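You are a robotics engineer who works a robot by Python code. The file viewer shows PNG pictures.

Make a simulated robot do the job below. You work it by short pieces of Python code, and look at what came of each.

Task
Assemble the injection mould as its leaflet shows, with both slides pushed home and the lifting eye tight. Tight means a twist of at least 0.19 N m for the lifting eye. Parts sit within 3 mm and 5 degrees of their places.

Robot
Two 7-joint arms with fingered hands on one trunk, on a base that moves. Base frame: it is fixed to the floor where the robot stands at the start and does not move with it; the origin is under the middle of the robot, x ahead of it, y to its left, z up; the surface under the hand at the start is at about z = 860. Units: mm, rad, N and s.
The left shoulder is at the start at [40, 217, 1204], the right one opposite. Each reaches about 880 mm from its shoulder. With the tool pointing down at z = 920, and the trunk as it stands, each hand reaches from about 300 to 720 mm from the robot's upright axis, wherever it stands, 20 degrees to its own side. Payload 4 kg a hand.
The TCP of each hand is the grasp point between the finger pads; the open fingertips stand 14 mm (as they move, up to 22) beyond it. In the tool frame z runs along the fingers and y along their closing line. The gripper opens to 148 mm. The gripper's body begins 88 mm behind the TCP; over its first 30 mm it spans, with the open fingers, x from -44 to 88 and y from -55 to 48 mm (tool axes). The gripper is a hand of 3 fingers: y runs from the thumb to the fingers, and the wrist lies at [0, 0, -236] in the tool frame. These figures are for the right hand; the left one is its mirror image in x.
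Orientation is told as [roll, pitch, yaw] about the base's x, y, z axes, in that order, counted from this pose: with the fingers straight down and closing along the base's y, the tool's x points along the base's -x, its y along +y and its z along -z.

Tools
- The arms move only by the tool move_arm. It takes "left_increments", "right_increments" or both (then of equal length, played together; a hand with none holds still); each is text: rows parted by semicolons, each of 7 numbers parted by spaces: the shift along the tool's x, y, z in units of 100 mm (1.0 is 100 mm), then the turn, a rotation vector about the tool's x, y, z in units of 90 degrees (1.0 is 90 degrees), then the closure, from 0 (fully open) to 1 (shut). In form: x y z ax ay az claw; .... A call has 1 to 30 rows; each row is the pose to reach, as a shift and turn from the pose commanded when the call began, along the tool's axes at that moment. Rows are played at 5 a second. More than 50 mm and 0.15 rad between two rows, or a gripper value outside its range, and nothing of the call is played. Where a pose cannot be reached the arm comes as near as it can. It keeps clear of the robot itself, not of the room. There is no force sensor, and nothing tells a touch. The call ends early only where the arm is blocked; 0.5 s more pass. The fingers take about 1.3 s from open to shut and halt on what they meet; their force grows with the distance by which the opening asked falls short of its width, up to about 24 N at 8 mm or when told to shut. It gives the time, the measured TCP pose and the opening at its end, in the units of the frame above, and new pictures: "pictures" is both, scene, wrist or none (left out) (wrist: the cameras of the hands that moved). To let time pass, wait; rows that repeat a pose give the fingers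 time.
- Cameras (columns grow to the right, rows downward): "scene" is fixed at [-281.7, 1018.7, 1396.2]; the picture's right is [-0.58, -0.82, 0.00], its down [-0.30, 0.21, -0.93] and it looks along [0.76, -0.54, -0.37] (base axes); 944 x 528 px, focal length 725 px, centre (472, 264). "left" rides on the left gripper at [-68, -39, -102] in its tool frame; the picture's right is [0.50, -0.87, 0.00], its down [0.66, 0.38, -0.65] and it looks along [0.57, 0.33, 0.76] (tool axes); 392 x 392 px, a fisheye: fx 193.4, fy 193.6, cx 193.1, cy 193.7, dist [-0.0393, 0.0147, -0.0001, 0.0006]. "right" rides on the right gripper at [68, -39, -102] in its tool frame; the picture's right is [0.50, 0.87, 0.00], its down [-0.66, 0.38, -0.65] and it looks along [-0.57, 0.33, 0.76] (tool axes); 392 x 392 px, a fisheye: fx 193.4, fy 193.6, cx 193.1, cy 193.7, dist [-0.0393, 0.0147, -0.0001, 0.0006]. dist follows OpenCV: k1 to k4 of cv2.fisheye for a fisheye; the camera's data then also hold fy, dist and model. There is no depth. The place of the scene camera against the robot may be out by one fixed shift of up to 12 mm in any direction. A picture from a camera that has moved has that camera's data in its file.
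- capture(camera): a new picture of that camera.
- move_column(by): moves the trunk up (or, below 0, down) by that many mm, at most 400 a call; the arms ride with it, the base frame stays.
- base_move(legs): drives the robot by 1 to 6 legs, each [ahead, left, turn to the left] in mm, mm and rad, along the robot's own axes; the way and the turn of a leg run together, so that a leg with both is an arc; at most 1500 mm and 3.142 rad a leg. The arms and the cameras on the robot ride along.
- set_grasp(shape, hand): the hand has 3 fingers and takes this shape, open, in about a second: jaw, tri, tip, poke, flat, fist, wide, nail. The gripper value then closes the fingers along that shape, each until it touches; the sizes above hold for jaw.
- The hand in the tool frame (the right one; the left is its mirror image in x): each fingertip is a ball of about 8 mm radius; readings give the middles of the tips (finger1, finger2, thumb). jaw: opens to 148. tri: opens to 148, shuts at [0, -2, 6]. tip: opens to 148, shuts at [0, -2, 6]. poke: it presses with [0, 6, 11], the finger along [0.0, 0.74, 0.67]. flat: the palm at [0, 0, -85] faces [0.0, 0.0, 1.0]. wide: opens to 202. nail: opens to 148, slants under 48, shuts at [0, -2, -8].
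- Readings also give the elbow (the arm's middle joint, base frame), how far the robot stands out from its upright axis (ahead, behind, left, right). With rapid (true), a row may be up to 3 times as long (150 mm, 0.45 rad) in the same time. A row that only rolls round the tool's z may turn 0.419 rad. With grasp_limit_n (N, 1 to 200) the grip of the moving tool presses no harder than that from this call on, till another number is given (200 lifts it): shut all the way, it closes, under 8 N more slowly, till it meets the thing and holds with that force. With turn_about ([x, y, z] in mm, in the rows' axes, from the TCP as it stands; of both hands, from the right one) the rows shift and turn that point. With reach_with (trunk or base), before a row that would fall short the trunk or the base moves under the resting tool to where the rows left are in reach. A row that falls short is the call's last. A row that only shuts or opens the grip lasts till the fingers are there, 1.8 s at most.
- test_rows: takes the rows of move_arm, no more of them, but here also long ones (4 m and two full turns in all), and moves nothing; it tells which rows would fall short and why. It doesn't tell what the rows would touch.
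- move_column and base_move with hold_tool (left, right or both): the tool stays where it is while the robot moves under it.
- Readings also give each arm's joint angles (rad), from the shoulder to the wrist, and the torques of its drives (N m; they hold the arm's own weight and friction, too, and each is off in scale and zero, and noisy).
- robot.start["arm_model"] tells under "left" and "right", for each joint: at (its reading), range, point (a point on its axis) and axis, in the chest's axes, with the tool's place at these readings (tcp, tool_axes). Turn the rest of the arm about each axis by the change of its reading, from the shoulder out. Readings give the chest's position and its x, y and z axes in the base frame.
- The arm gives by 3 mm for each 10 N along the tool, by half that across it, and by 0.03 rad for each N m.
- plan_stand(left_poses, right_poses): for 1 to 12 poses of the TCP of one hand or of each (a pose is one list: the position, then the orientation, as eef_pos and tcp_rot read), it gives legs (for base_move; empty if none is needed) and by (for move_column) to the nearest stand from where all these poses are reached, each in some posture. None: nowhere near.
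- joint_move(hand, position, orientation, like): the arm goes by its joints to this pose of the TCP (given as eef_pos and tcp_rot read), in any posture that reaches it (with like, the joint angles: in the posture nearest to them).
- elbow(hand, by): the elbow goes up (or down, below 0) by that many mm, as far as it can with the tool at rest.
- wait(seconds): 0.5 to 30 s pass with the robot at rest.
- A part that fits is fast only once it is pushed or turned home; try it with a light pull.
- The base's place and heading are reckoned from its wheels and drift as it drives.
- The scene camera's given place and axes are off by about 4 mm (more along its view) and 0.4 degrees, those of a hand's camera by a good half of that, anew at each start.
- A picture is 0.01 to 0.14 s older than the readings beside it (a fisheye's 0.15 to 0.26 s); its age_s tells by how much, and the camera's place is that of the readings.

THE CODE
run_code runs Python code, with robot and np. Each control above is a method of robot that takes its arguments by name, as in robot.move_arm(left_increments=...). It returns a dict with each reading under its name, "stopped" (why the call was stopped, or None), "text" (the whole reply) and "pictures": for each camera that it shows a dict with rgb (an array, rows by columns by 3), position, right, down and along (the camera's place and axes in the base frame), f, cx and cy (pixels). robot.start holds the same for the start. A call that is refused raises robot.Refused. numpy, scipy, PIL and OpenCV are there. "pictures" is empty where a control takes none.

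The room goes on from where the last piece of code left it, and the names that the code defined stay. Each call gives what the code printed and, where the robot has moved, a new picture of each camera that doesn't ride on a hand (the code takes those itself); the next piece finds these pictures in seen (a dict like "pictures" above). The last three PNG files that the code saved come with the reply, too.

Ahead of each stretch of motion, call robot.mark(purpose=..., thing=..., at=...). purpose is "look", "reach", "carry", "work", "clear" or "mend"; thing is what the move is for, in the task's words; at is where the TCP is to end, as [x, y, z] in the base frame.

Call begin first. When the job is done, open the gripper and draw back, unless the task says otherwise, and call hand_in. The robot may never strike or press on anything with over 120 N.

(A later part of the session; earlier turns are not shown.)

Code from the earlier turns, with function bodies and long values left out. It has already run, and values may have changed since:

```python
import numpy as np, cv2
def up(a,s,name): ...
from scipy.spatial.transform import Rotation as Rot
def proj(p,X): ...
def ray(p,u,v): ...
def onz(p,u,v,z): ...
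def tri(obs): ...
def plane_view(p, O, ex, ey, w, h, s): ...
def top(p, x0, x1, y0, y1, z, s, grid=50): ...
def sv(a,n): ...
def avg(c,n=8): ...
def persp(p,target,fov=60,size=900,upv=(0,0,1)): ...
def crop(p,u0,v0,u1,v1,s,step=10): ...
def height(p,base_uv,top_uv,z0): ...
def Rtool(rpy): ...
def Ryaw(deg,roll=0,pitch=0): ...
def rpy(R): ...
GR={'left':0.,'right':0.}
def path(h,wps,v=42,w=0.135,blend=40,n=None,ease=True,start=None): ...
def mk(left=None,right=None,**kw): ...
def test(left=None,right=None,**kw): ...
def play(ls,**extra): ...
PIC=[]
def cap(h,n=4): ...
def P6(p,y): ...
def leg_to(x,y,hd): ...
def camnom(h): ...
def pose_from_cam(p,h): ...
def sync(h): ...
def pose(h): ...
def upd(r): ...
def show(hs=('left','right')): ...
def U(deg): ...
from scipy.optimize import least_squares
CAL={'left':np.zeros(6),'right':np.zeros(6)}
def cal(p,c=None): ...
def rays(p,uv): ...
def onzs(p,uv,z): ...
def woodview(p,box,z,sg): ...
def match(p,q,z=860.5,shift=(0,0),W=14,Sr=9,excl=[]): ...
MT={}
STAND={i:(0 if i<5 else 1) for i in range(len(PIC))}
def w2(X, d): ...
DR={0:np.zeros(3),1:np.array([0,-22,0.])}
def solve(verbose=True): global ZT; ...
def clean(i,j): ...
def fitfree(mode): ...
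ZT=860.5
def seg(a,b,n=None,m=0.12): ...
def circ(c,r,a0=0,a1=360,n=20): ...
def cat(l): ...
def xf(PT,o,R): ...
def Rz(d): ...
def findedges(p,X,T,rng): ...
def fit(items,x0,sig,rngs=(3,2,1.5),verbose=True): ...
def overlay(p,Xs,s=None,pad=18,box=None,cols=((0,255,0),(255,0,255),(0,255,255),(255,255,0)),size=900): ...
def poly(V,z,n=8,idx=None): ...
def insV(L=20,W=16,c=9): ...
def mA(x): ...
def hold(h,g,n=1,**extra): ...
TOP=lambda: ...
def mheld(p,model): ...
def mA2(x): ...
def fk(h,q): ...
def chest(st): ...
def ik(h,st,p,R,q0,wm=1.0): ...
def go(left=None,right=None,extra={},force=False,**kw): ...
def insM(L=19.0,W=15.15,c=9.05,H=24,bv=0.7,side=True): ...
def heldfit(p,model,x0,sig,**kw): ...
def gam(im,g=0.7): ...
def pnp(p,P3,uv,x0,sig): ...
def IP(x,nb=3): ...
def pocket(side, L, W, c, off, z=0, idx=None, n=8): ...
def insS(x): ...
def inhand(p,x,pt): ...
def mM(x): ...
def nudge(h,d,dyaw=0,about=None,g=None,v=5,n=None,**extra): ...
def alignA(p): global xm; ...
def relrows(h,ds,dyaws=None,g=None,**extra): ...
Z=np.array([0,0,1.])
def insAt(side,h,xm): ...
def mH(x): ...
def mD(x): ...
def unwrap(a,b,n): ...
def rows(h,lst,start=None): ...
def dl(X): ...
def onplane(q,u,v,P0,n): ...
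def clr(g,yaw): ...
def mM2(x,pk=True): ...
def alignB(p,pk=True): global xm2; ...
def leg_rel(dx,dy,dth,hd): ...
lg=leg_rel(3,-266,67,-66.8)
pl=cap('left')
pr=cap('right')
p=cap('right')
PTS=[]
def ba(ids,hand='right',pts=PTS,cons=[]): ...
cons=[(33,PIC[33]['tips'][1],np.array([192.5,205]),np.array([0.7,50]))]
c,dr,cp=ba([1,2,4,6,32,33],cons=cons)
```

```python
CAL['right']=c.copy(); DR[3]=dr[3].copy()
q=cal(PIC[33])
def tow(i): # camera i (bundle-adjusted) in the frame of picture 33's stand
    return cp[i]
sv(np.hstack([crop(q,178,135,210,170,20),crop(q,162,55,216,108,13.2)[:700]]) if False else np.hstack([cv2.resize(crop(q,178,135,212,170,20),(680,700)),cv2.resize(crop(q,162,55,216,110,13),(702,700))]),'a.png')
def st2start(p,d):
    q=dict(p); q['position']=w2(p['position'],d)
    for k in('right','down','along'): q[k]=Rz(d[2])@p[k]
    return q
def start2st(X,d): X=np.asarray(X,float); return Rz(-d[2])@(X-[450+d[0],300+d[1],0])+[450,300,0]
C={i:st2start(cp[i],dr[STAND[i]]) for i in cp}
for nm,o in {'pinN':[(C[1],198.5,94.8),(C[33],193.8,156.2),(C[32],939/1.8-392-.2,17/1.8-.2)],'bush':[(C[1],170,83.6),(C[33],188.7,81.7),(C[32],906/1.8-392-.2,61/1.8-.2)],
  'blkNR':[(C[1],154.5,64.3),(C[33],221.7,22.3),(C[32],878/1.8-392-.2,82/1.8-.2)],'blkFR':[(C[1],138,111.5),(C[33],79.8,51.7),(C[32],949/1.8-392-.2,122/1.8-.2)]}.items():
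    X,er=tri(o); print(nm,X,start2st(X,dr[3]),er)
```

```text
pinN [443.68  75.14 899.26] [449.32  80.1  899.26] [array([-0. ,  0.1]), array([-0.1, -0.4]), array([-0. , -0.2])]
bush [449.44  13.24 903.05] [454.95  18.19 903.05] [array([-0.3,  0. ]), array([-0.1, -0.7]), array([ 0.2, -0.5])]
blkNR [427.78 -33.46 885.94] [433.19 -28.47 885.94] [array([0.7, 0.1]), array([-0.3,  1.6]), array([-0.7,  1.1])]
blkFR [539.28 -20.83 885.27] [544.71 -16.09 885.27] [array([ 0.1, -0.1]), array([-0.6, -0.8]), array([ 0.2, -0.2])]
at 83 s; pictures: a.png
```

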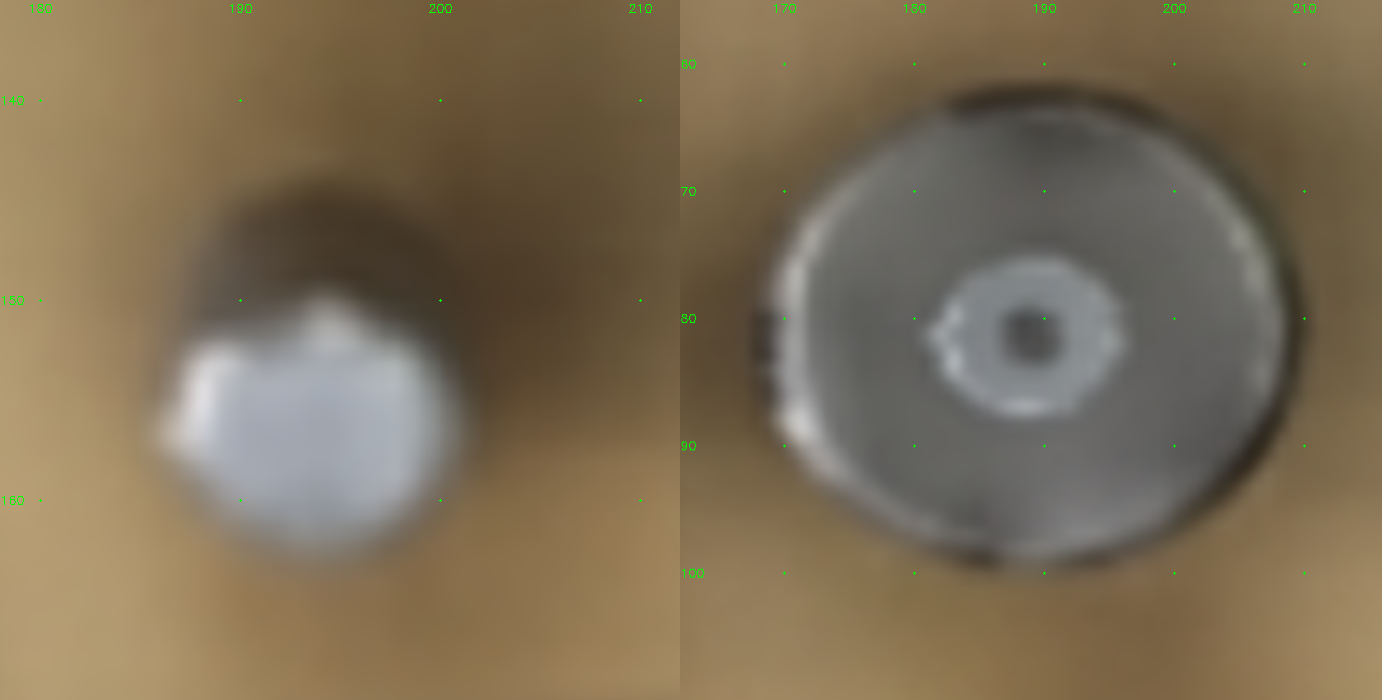

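```python
X=onz(q,193.8,156.4,899.5); print(X)
r=go(right=[([X[0],X[1],901.8],Ryaw(62),0.8,14)])
pa=cap('right')
r=hold('right',1.0,n=5,grasp_limit_n=10)
pb=cap('right'); sv(gam(np.hstack([crop(pa,140,130,250,240,6),crop(pb,140,130,250,240,6)])),'a.png')
```

```text
[449.44  80.8  899.5 ]
right [448.34  81.01 903.67] read [449.1  81.2 906.1] rpy [-0.35 -0.09 61.68] w 29.7 
  tips [[19.3, 10.7, 6.2], [-20.4, 11.7, 6.2], [-0.5, -22.6, 6.3]] r [22.07 23.52 22.61] 
  q [1.66, 0.84, -1.93, 2.22, -2.16, 1.55, 1.49] tq [10.96, -1.42, 4.33, -0.29, 0.01, -0.26, 0.0] elb [384.0, -179.8, 1220.3]
t 84.3 base [51.6, 268.6, 0.058] chest [53.8, 272.1, 1202.9] stopped None
pic 34 right
right [450.52  82.48 904.91] read [449.3  80.8 905.6] rpy [-0.18 -0.36 61.96] w 14.0 
  tips [[11.6, 7.7, 5.3], [-17.4, 10.5, 5.6], [-0.1, -10.4, 5.9]] r [13.92 20.32 10.4 ] 
  q [1.66, 0.84, -1.92, 2.22, -2.16, 1.55, 1.48] tq [10.45, -0.04, 3.87, -0.06, 0.13, 0.23, 0.05] elb [382.7, -180.9, 1217.5]
t 86.0 base [51.6, 268.7, 0.06] chest [54.3, 272.4, 1202.9] stopped None
pic 35 right
at 86 s; pictures: scene, a.png
```

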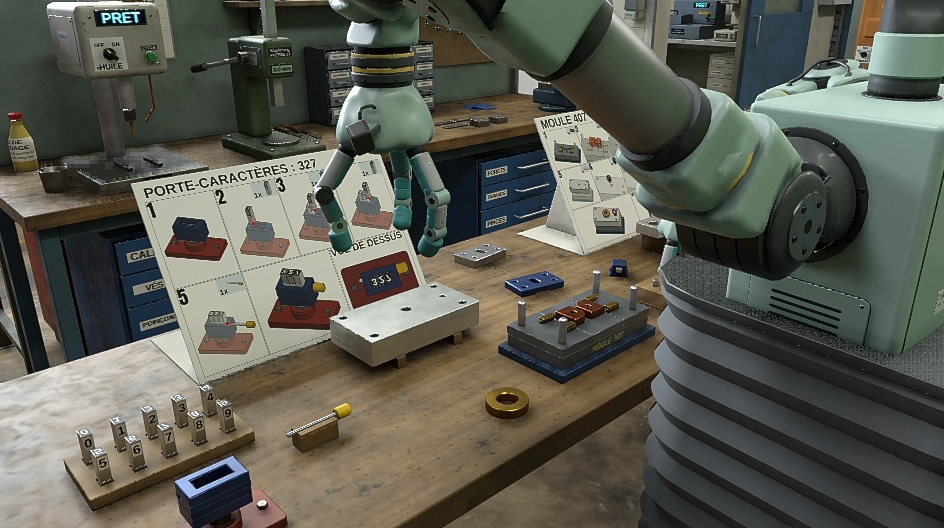

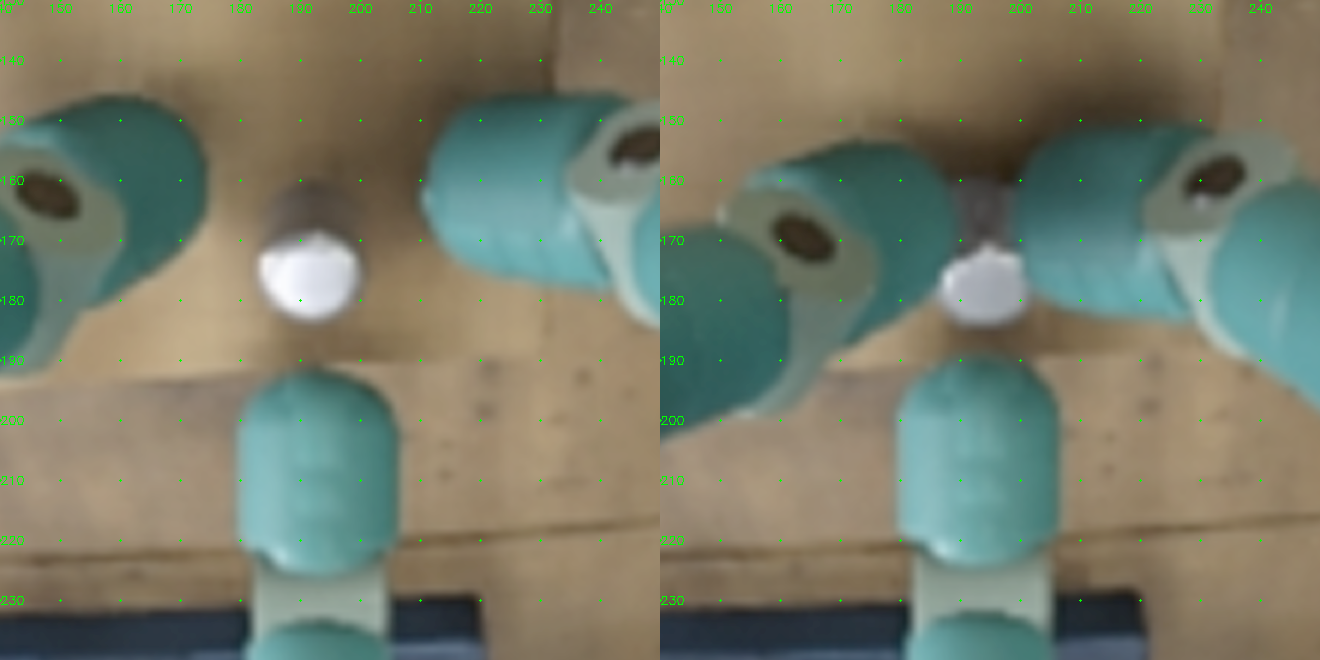

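```python
relrows('right',[1.5*Z,2.2*Z]+[2.2*Z]*6)
pc_=cap('right'); sv(gam(np.hstack([crop(pb,160,140,230,210,9.5),crop(pc_,160,140,230,210,9.5)])),'a.png')
```

```text
right [450.11  83.59 902.84] read [450.   81.5 903.7] rpy [-0.27 -0.1  61.83] w 13.4 
  tips [[10.9, 6.6, 4.9], [-10.2, 6.4, 2.3], [-0.5, -10.3, 4.6]] r [12.74 12.04 10.31] 
  q [1.66, 0.84, -1.93, 2.22, -2.16, 1.55, 1.49] tq [11.89, -1.28, 5.51, 0.52, 0.51, -0.03, 0.0] elb [382.0, -178.2, 1219.3]
t 87.7 base [51.6, 268.6, 0.058] chest [54.3, 270.2, 1203.1] stopped None
moved [-0.41  1.12 -2.07]
pic 36 right
at 88 s; pictures: scene, a.png
```

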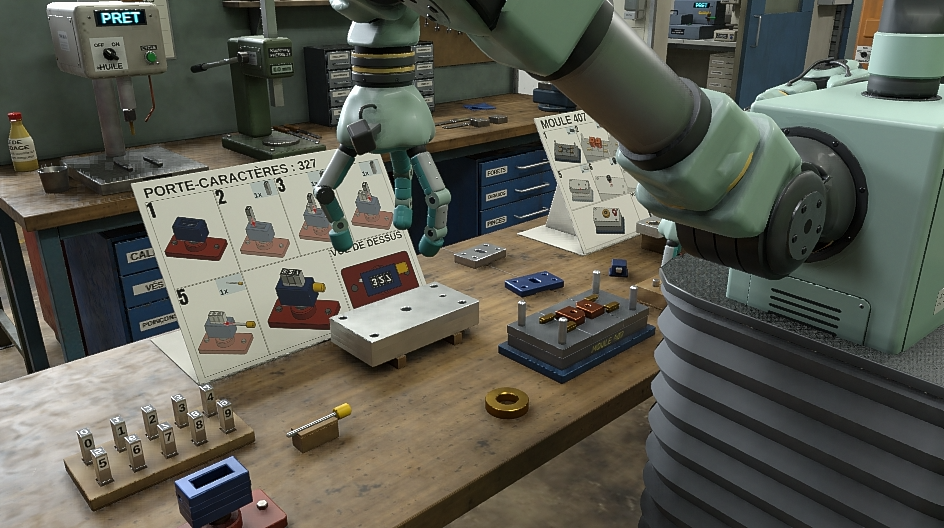

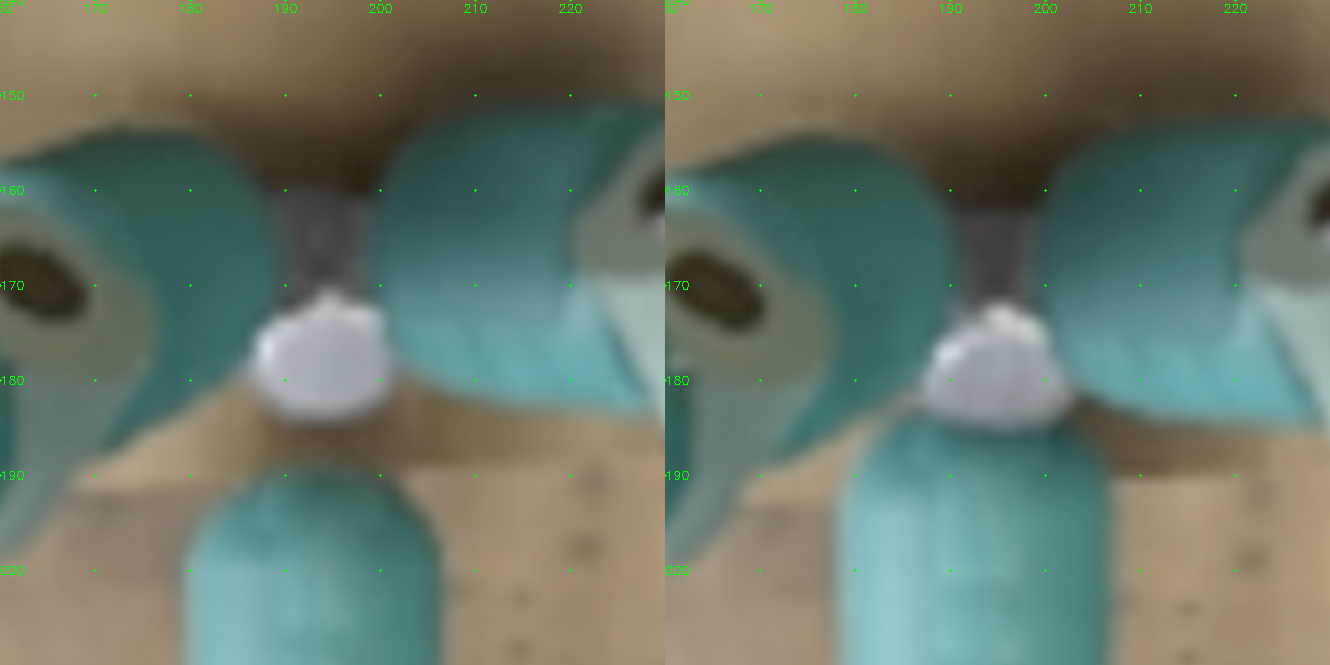

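```python
robot.mark(purpose='carry',thing='first pin',at=[460,285,936])
relrows('right',[3*Z,7*Z,12*Z,18*Z,25*Z,32*Z])
pd=cap('right'); sv(gam(np.hstack([crop(pc_,160,125,230,210,9.5),crop(pd,160,125,230,210,9.5)])),'a.png')
```

```text
right [450.12  80.38 937.09] read [448.9  80.2 936.3] rpy [ 0.03 -0.06 61.82] w 14.3 
  tips [[11.4, 5.6, 5.5], [-10.8, 7.1, 2.3], [-0.5, -10.3, 4.6]] r [12.7  12.92 10.31] 
  q [1.73, 0.86, -1.89, 2.24, -2.1, 1.61, 1.44] tq [13.72, -1.05, 6.44, -0.64, 0.0, 0.16, -0.04] elb [376.7, -185.0, 1236.5]
t 89.5 base [51.6, 268.7, 0.058] chest [54.1, 270.5, 1203.1] stopped None
moved [ 0.01 -3.22 34.25]
pic 37 right
at 89 s; pictures: scene, a.png
```

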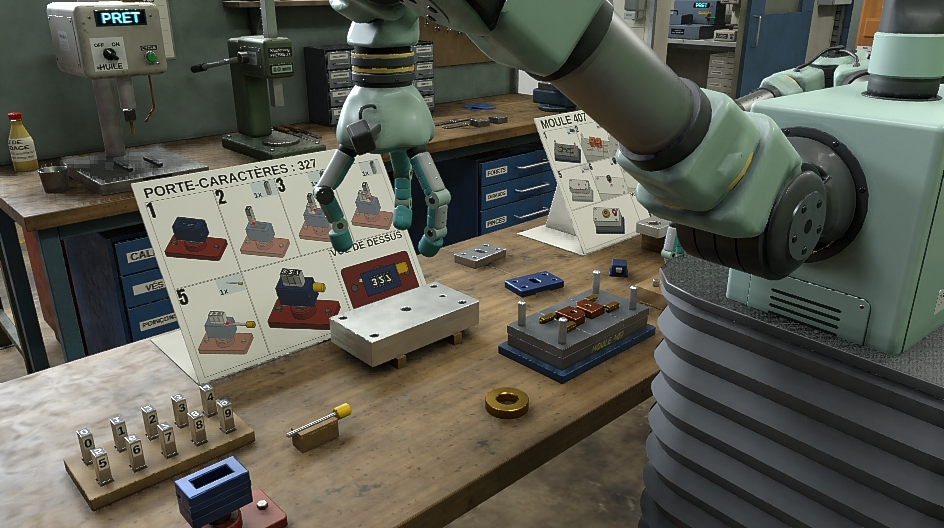

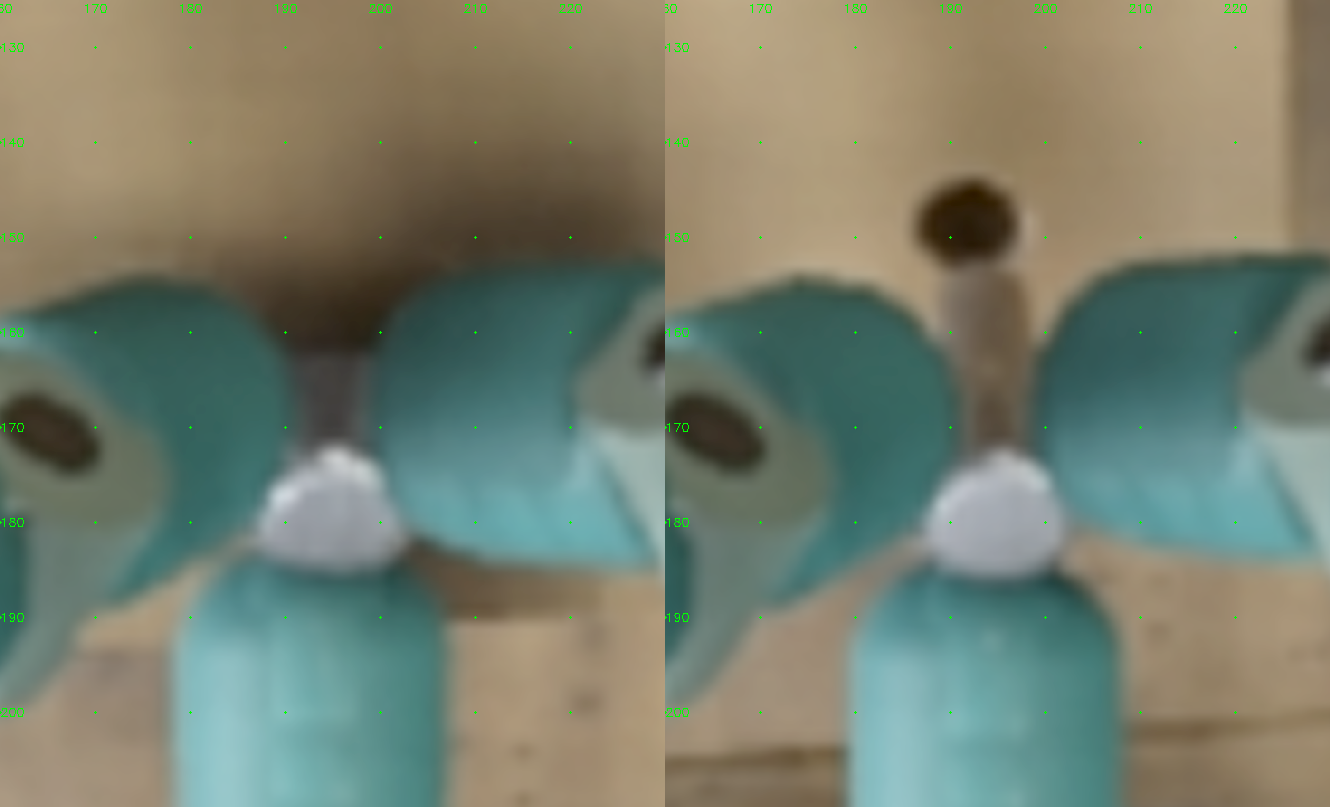

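```python
Mw=start2st([452.3,298,907.5],DR[3]); print(Mw)
hR=Mw-17.4*U(95.8)
r=go(right=[([452,110,992],Ryaw(63),None,30),([hR[0],hR[1],995],Ryaw(65.8),None,38),([hR[0],hR[1],963],None,None,16)])
pe=cap('right'); up(pe['rgb'],2.5,'a.png'); sv(gam(crop(pe,140,70,250,210,7)),'b.png')
```

```text
[458.44 302.94 907.5 ]
right [457.53 286.38 961.77] read [458.5 286.9 963.5] rpy [-0.06  0.17 65.91] w 13.7 
  tips [[10.0, 7.2, 5.1], [-10.8, 5.9, 2.4], [-0.5, -10.3, 4.6]] r [12.32 12.31 10.31] 
  q [1.72, 0.27, -1.76, 1.95, -1.99, 1.65, 1.64] tq [15.97, 0.09, 6.58, -1.14, -0.18, -0.02, 0.03] elb [464.7, 11.4, 1248.7]
t 92.0 base [51.6, 268.6, 0.058] chest [54.0, 271.8, 1203.7] stopped None
pic 38 right
at 92 s; pictures: scene, a.png, b.png
```

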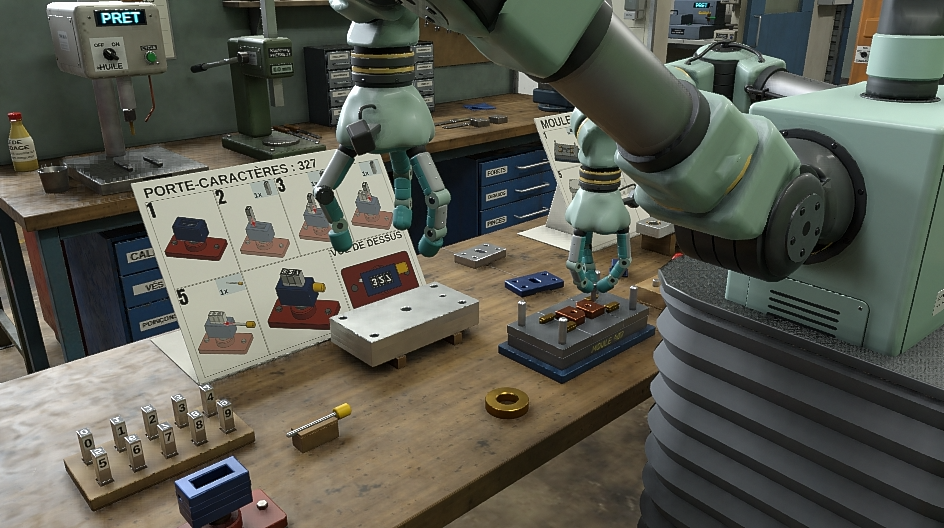

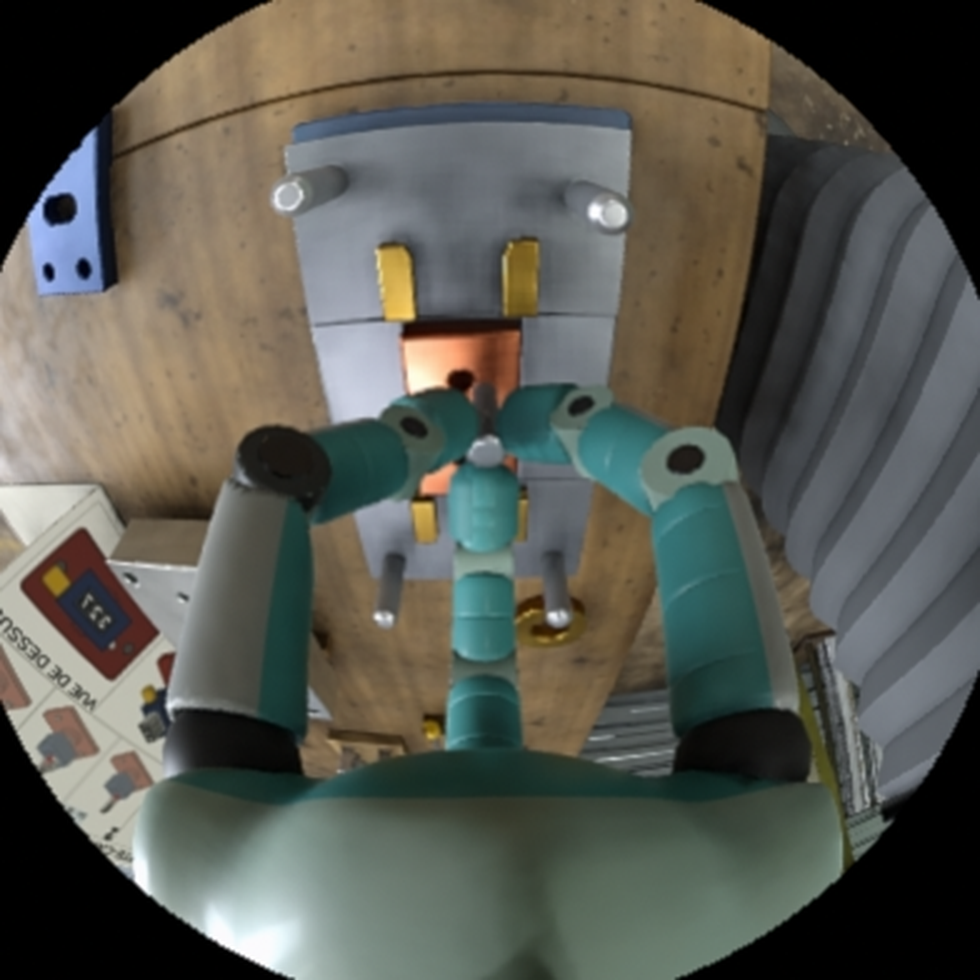

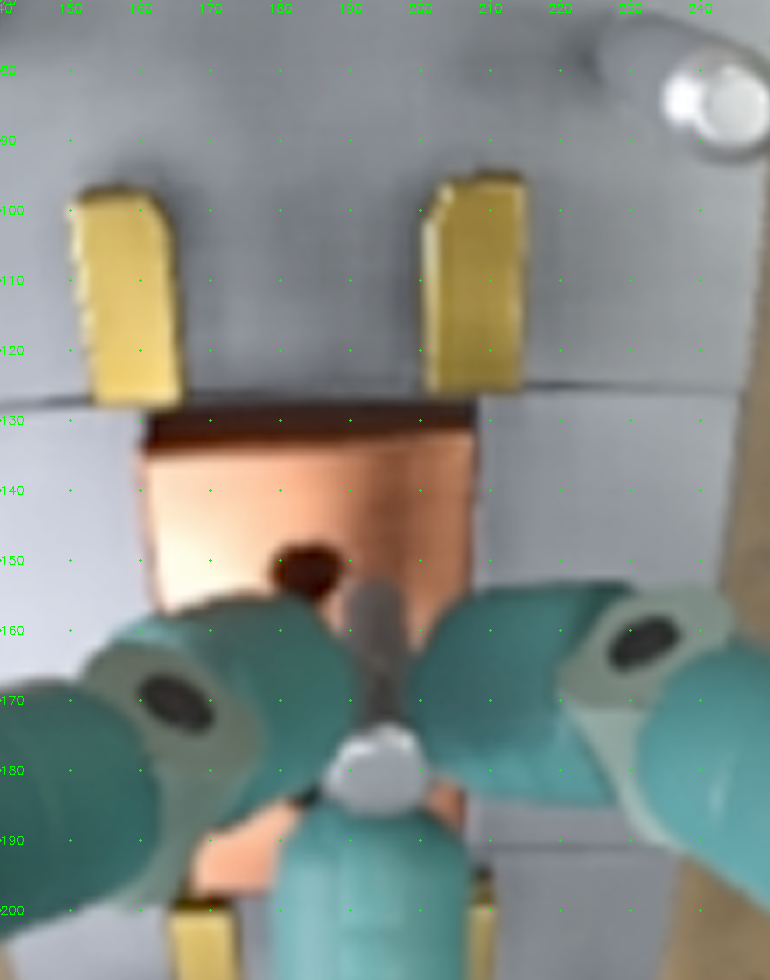

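```python
q=cal(pe)
def mM3(x):
    PW,PL,sm=x[4:7]
    l=[seg([PW,-95,0],[PW,15,0],14),seg([-PW,-95,0],[-PW,15,0],14),seg([-PW,-sm,0],[-27,-sm,0],5),seg([PW,-sm,0],[27,-sm,0],5),seg([-PW,-PL,0],[PW,-PL,0],14),
       xf(poly(insV(19.5,15.6,9.65),11.5,idx=[0]),[0,-18.76,0],np.eye(3)),circ([0,-17.4,11.5],4.2,180,360,8)]
    return xf(cat(l),[x[0],x[1],x[3]],Rz(x[2]))
H=onz(q,183.8,151.9,919.3); print('hole',H)
m0=H+17.4*U(96)
xm=fit([(q,mM3)],[m0[0],m0[1],6.5,907.5,54.1,104,37],[3,3,2,2,0,2,1],rngs=(4,3,2,1.5))
sv(overlay(q,[mM3(xm)[0]],size=800),'a.png')
Sx=avg('scene',6); sv(crop(Sx,565,255,630,325,13),'b.png')
for zt in (30,33.5,37):
    print(zt,Rz(-65.9)@(onz(q,193.5,152.5,pe['tcp0'][2]-zt)-pe['tcp0']))
print('head',Rz(-65.9)@(onz(q,194,180,pe['tcp0'][2]-3)-pe['tcp0']))
```

```text
hole [464.15 287.96 919.3 ]
fit [461.64 305.55   7.26 907.25  54.1  104.14  36.55] n 66 med|r| px 0.13
30 [ -5.25  -1.45 -30.  ]
33.5 [ -3.61  -0.47 -33.5 ]
37 [ -1.98   0.52 -37.  ]
head [ 0.35  1.99 -3.  ]
at 92 s; pictures: a.png, b.png
```

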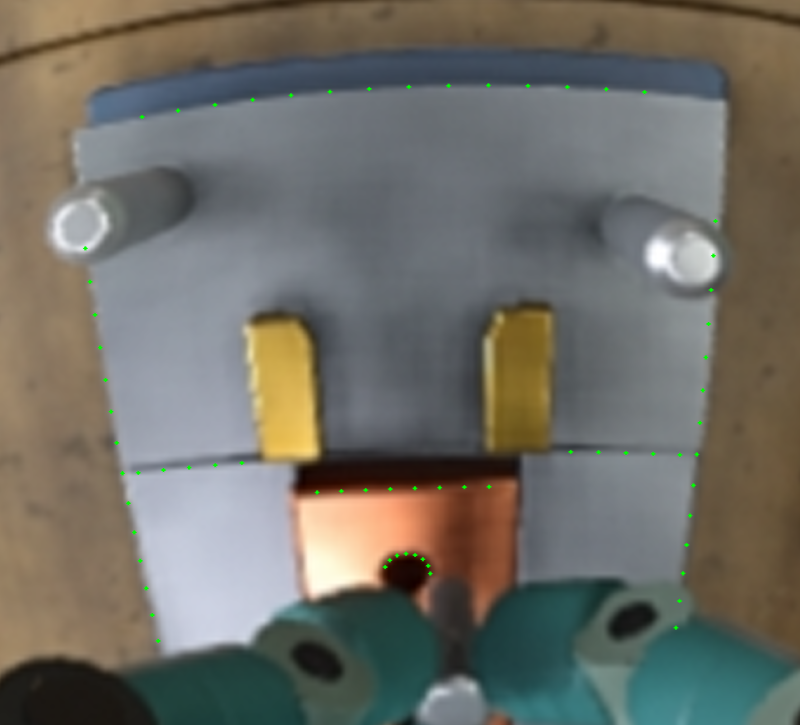

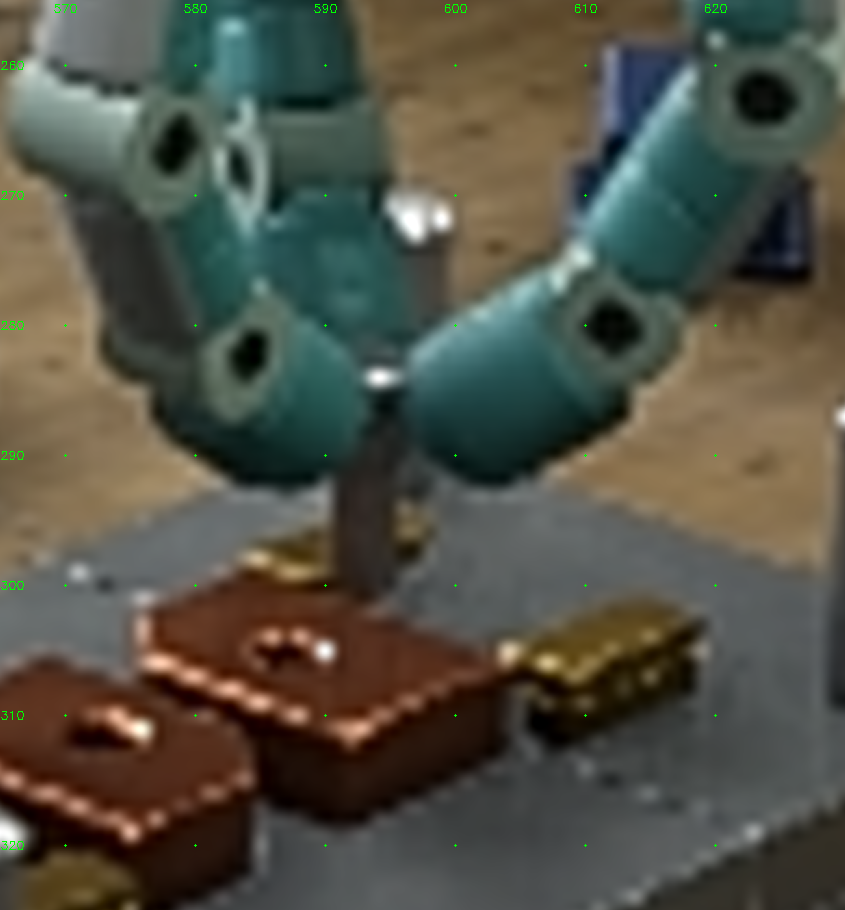

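```python
nudge('right',[7.4,3.2,-8.5],n=3)
pf=cap('right'); Sx=avg('scene',6)
sv(np.hstack([gam(crop(pf,165,125,225,195,10)),crop(Sx,570,275,615,320,15.56)[:700]]),'a.png')
q=cal(pf); xm=fit([(q,mM3)],xm,[3,3,2,2,0,0,0],rngs=(4,3,2,1.5))
H=np.array([xm[0],xm[1],xm[3]+11.7])-17.4*U(xm[2]+90); print('hole-tcp',H-pf['tcp0'],proj(q,H))
```

```text
right [464.97 290.6  954.58] read [466.5 288.3 955.6] rpy [-0.05  0.16 65.88] w 13.7 
  tips [[10.0, 7.2, 5.1], [-10.8, 5.9, 2.4], [-0.5, -10.3, 4.6]] r [12.32 12.31 10.31] 
  q [1.7, 0.26, -1.77, 1.91, -2.0, 1.64, 1.62] tq [16.11, 0.06, 6.6, -1.64, -0.15, -0.02, -0.05] elb [464.0, 10.7, 1243.2]
t 93.0 base [51.6, 268.7, 0.058] chest [54.0, 272.1, 1203.7] stopped None
moved [ 7.44  4.22 -7.19] asked [ 7.4  3.2 -8.5]
pic 39 right
fit [462.73 305.93   7.26 909.19  54.1  104.14  36.55] n 65 med|r| px 0.19
hole-tcp [ -0.04  -1.93 -33.69] [192.04 153.95]
at 93 s; pictures: scene, a.png
```

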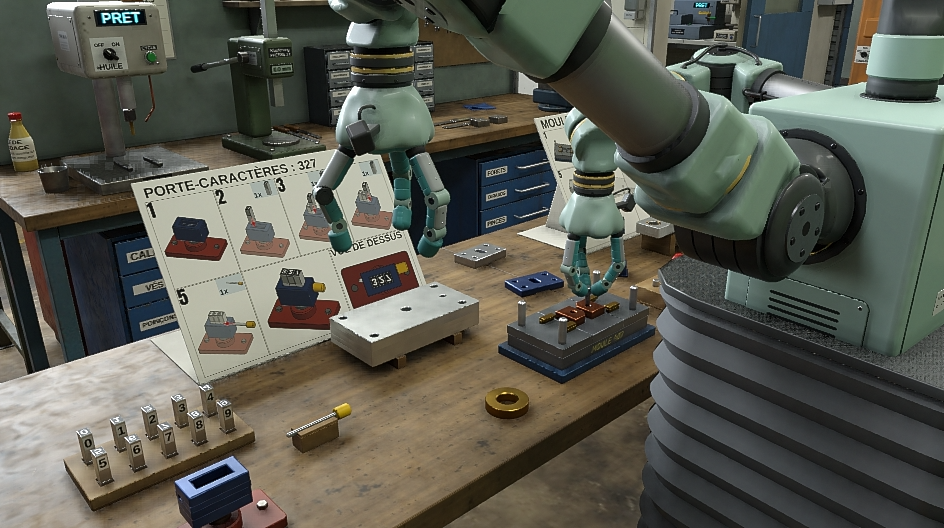

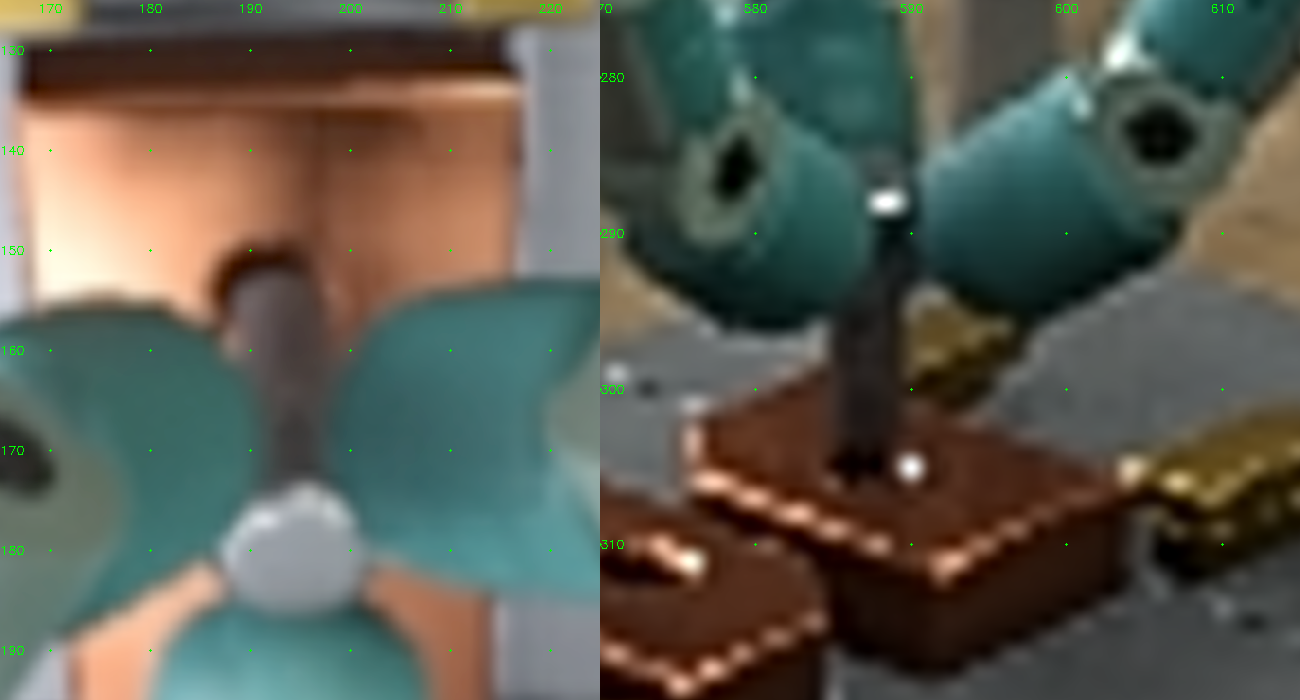

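```python
robot.mark(purpose='work',thing='first pin',at=[466,290,938])
o=np.array([1.2,-0.1,0])
relrows('right',[o-1*Z,o-3.5*Z,o-7*Z,o-11*Z,o-14*Z,o-15.5*Z])
pg=cap('right'); Sx=avg('scene',6)
sv(np.hstack([gam(crop(pg,165,125,225,195,10)),crop(Sx,570,275,615,320,15.56)[:700]]),'a.png')
q=cal(pg); xm=fit([(q,mM3)],xm,[3,3,2,2,0,0,0],rngs=(4,3,2,1.5))
H=np.array([xm[0],xm[1],xm[3]+11.7])-17.4*U(xm[2]+90); print('hole-tcp',H-pg['tcp0'],proj(q,H))
```

```text
right [466.29 289.15 936.87] read [466.2 287.9 937. ] rpy [-0.01  0.03 65.81] w 13.7 
  tips [[9.7, 6.4, 4.9], [-10.8, 5.9, 2.4], [-0.5, -10.3, 4.6]] r [11.62 12.31 10.31] 
  q [1.67, 0.26, -1.79, 1.91, -2.03, 1.62, 1.64] tq [16.18, 1.1, 6.56, -1.14, -0.25, 0.0, 0.03] elb [465.2, 14.7, 1233.9]
t 94.6 base [51.6, 268.7, 0.058] chest [53.9, 272.0, 1203.7] stopped None
moved [  1.32  -1.45 -17.72]
pic 40 right
fit [462.42 305.15   7.16 907.93  54.1  104.14  36.55] n 64 med|r| px 0.21
hole-tcp [ -1.71  -1.26 -17.24] [194.23 165.75]
at 95 s; pictures: scene, a.png
```

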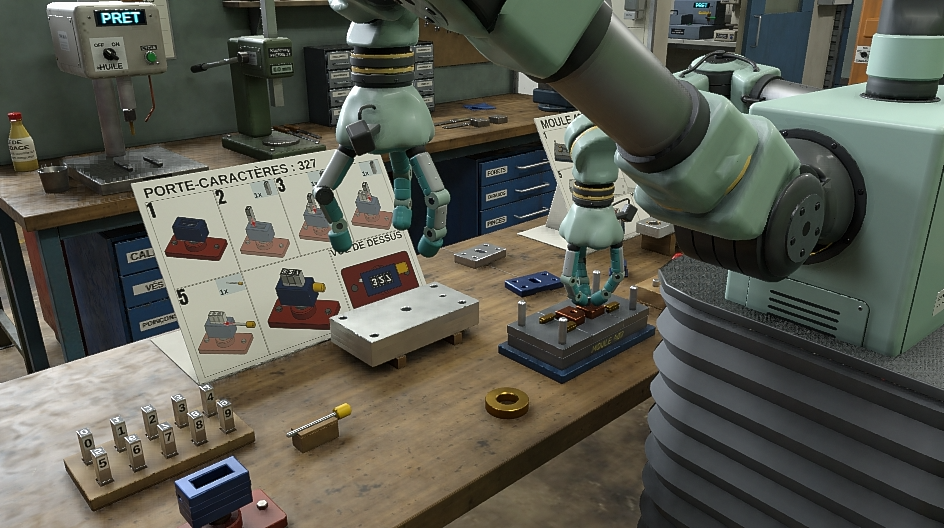

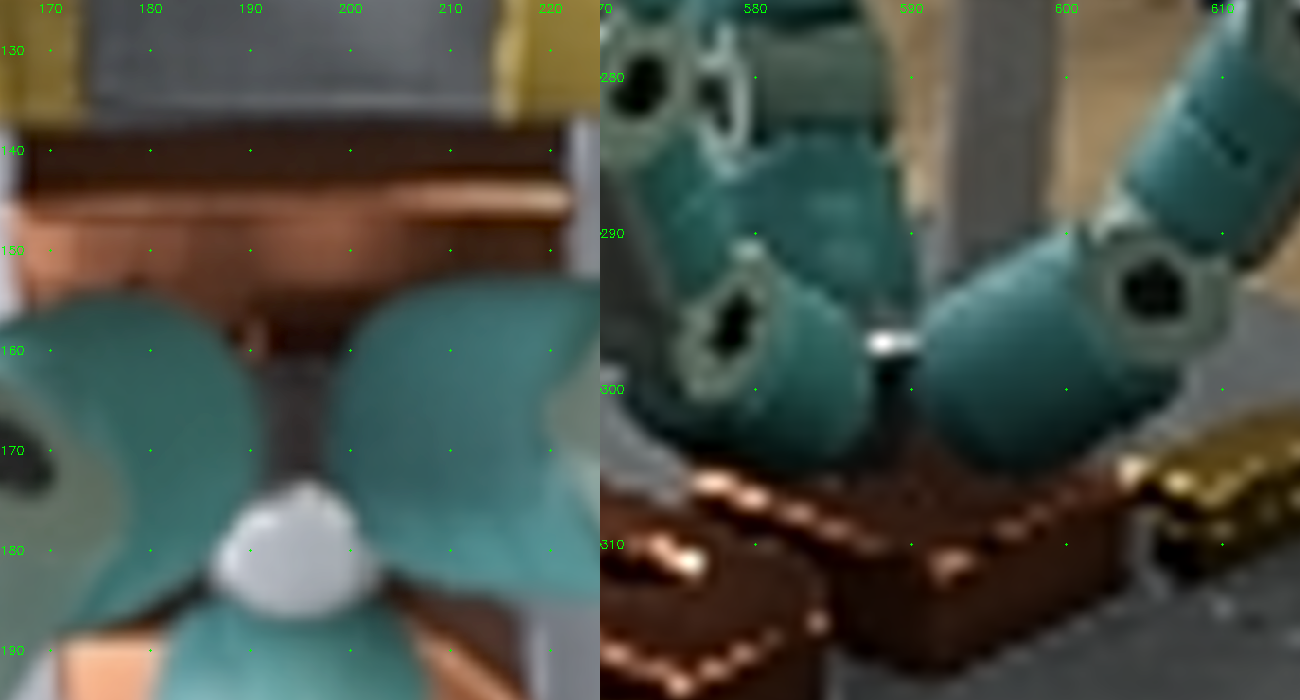

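```python
p,R=pose('right')
robot.mark(purpose='clear',thing='first pin',at=[p[0],p[1],985])
l=[(p,R,0.82),(p+2*Z,R,0.82)]; GR['right']=0.82
l+=path('right',[(p+[0,-3,48],None,None,24),([495,110,990],Ryaw(62),0.83,40),([501,87,922],None,None,24)],start=(p+2*Z,R))
play({'right':l})
robot.mark(purpose='reach',thing='second pin',at=[501,87,904])
pa2=cap('right'); Sx=avg('scene',6)
sv(np.hstack([gam(crop(pa2,160,130,230,200,10)),crop(Sx,560,280,610,325,15.56)[:700]]),'a.png')
```

```text
right [503.59  89.68 922.67] read [501.6  87.7 922.7] rpy [ 0.06 -0.19 62.41] w 26.2 
  tips [[18.2, 10.0, 6.6], [-19.0, 10.0, 5.8], [0.4, -21.1, 5.7]] r [20.77 21.47 21.1 ] 
  q [1.69, 0.78, -1.9, 2.02, -2.06, 1.56, 1.31] tq [14.31, -0.94, 6.73, -1.22, -0.18, 0.02, 0.05] elb [394.3, -162.6, 1231.9]
t 98.5 base [51.6, 268.7, 0.058] chest [53.5, 270.7, 1206.5] stopped None
pic 41 right
at 98 s; pictures: scene, a.png
```

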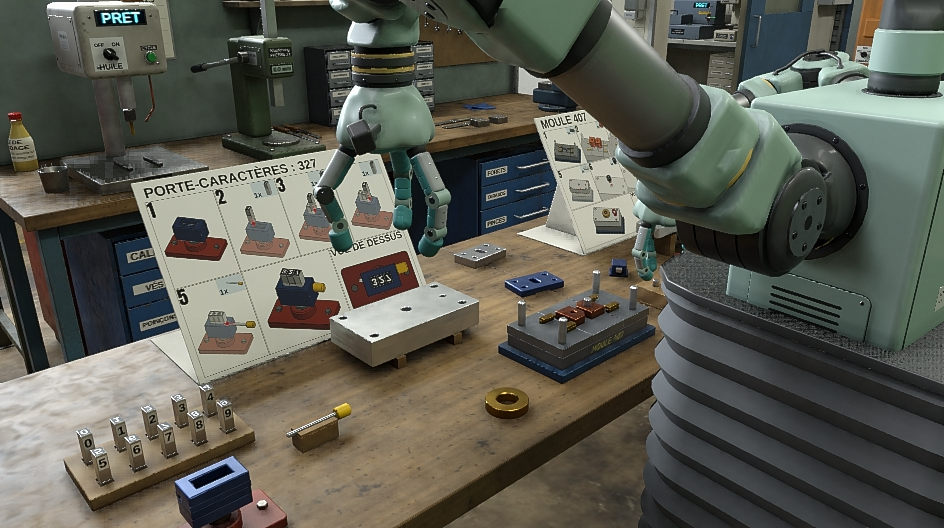

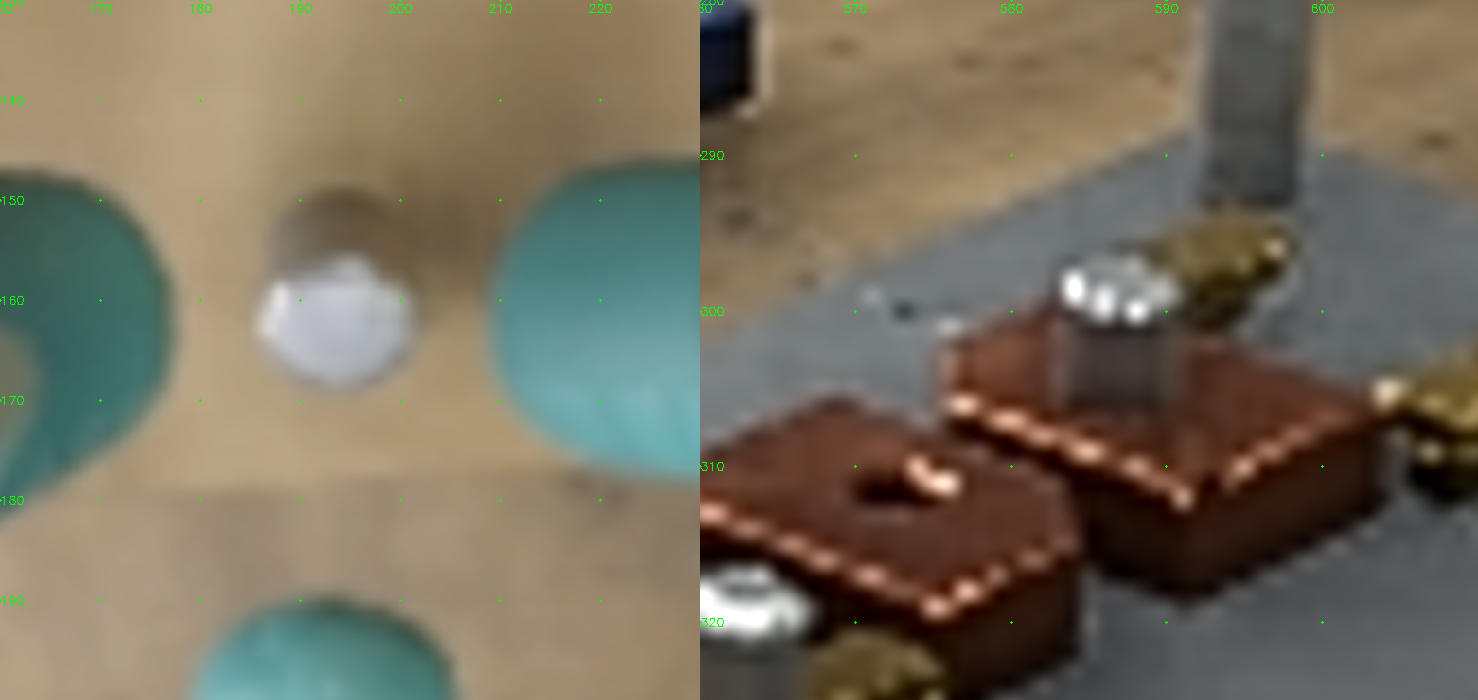

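```python
q=cal(pa2); X=onz(q,193.8,162.3,899.5); print(X)
r=go(right=[([X[0]+0.3,X[1]-0.5,904.2],Ryaw(62.4),None,8)])
pa=cap('right')
r=hold('right',1.0,n=8,grasp_limit_n=10)
pb=cap('right'); sv(gam(np.hstack([crop(pa,160,140,230,210,9.5),crop(pb,160,140,230,210,9.5)])),'a.png')
```

```text
[502.07  89.3  899.5 ]
right [500.84  86.12 904.7 ] read [500.6  85.4 903.9] rpy [-0.03  0.5  62.41] w 26.3 
  tips [[18.2, 10.0, 6.6], [-18.3, 9.8, 6.0], [0.4, -21.1, 5.7]] r [20.77 20.76 21.1 ] 
  q [1.66, 0.77, -1.91, 2.01, -2.09, 1.54, 1.33] tq [13.5, -0.95, 5.97, -0.78, -0.14, -0.06, 0.02] elb [395.5, -162.2, 1221.9]
t 99.5 base [51.6, 268.7, 0.058] chest [53.5, 270.7, 1206.6] stopped None
pic 42 right
right [501.18  86.   904.48] read [501.   85.3 903.6] rpy [-0.13  0.46 62.45] w 7.7 
  tips [[10.9, 6.4, 5.8], [-10.9, 5.7, 5.2], [-0.1, -9.9, 6.2]] r [12.64 12.3   9.9 ] 
  q [1.66, 0.77, -1.91, 2.01, -2.09, 1.54, 1.33] tq [13.29, -0.11, 5.54, 0.05, 0.38, 0.25, 0.02] elb [395.5, -162.2, 1221.9]
t 101.3 base [51.6, 268.7, 0.058] chest [53.6, 270.7, 1206.5] stopped None
pic 43 right
at 101 s; pictures: scene, a.png
```

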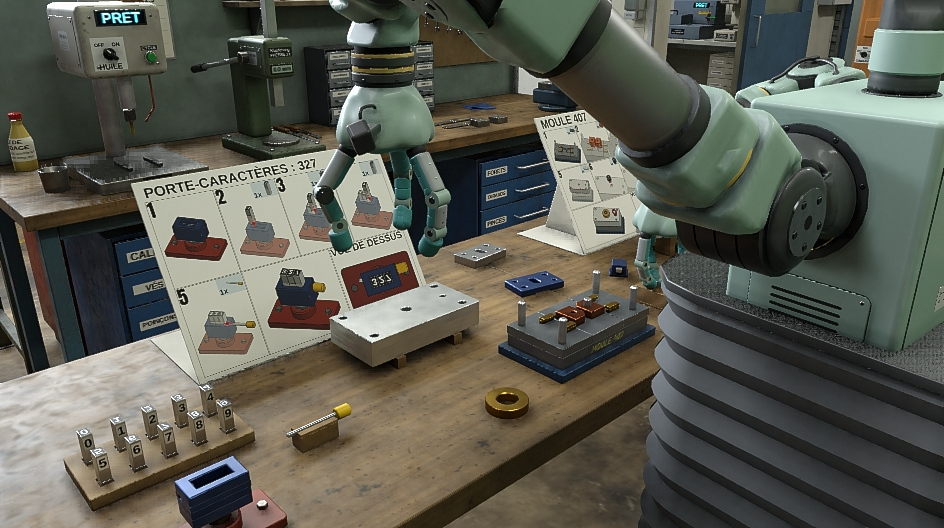

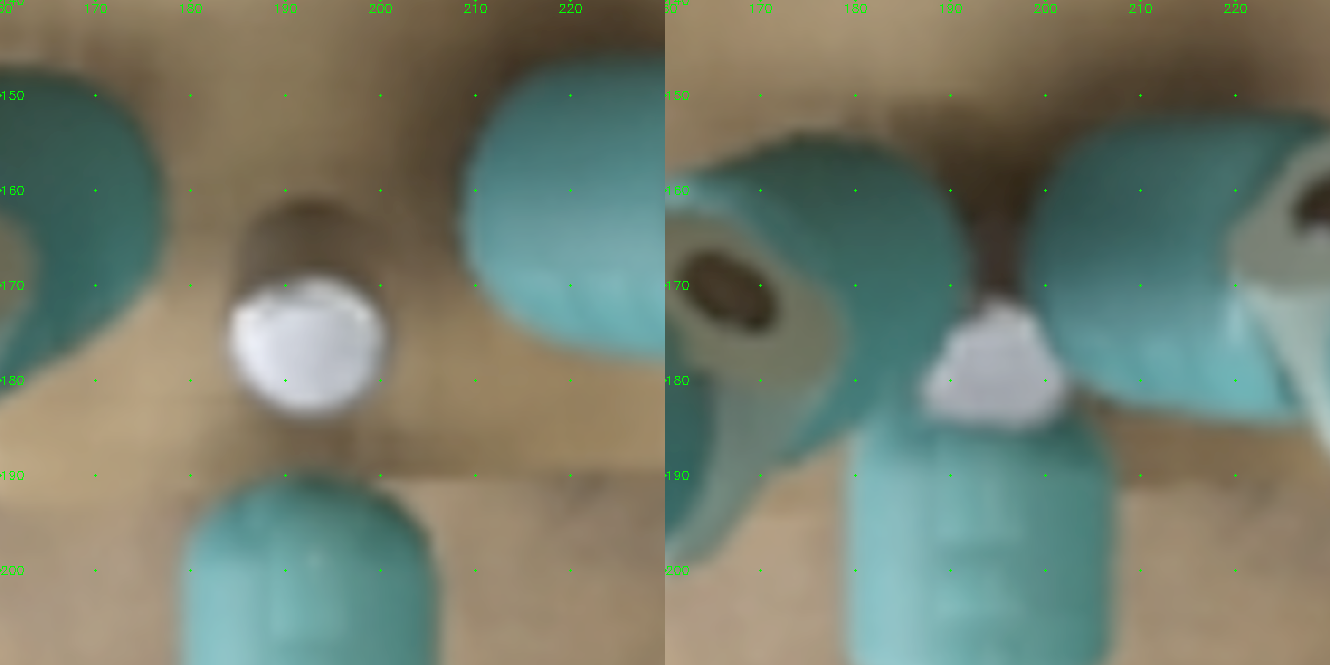

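```python
robot.mark(purpose='carry',thing='second pin',at=[460,323,937])
relrows('right',[2*Z,5*Z,9*Z,12*Z])
pc_=cap('right'); sv(gam(np.hstack([crop(pb,160,135,230,210,9.5),crop(pc_,160,135,230,210,9.5)])),'a.png')
```

```text
right [500.81  86.76 914.98] read [501.3  84.9 914.9] rpy [ 0.02  0.37 62.46] w 7.4 
  tips [[10.9, 6.4, 5.8], [-10.9, 5.7, 5.2], [-0.1, -9.9, 6.2]] r [12.64 12.3   9.9 ] 
  q [1.68, 0.78, -1.91, 2.02, -2.08, 1.56, 1.32] tq [15.29, -0.2, 6.78, -0.36, 0.15, 0.26, 0.01] elb [395.8, -161.5, 1229.0]
t 102.5 base [51.6, 268.7, 0.058] chest [53.7, 270.7, 1206.5] stopped None
moved [-0.37  0.76 10.5 ]
pic 44 right
at 102 s; pictures: scene, a.png
```

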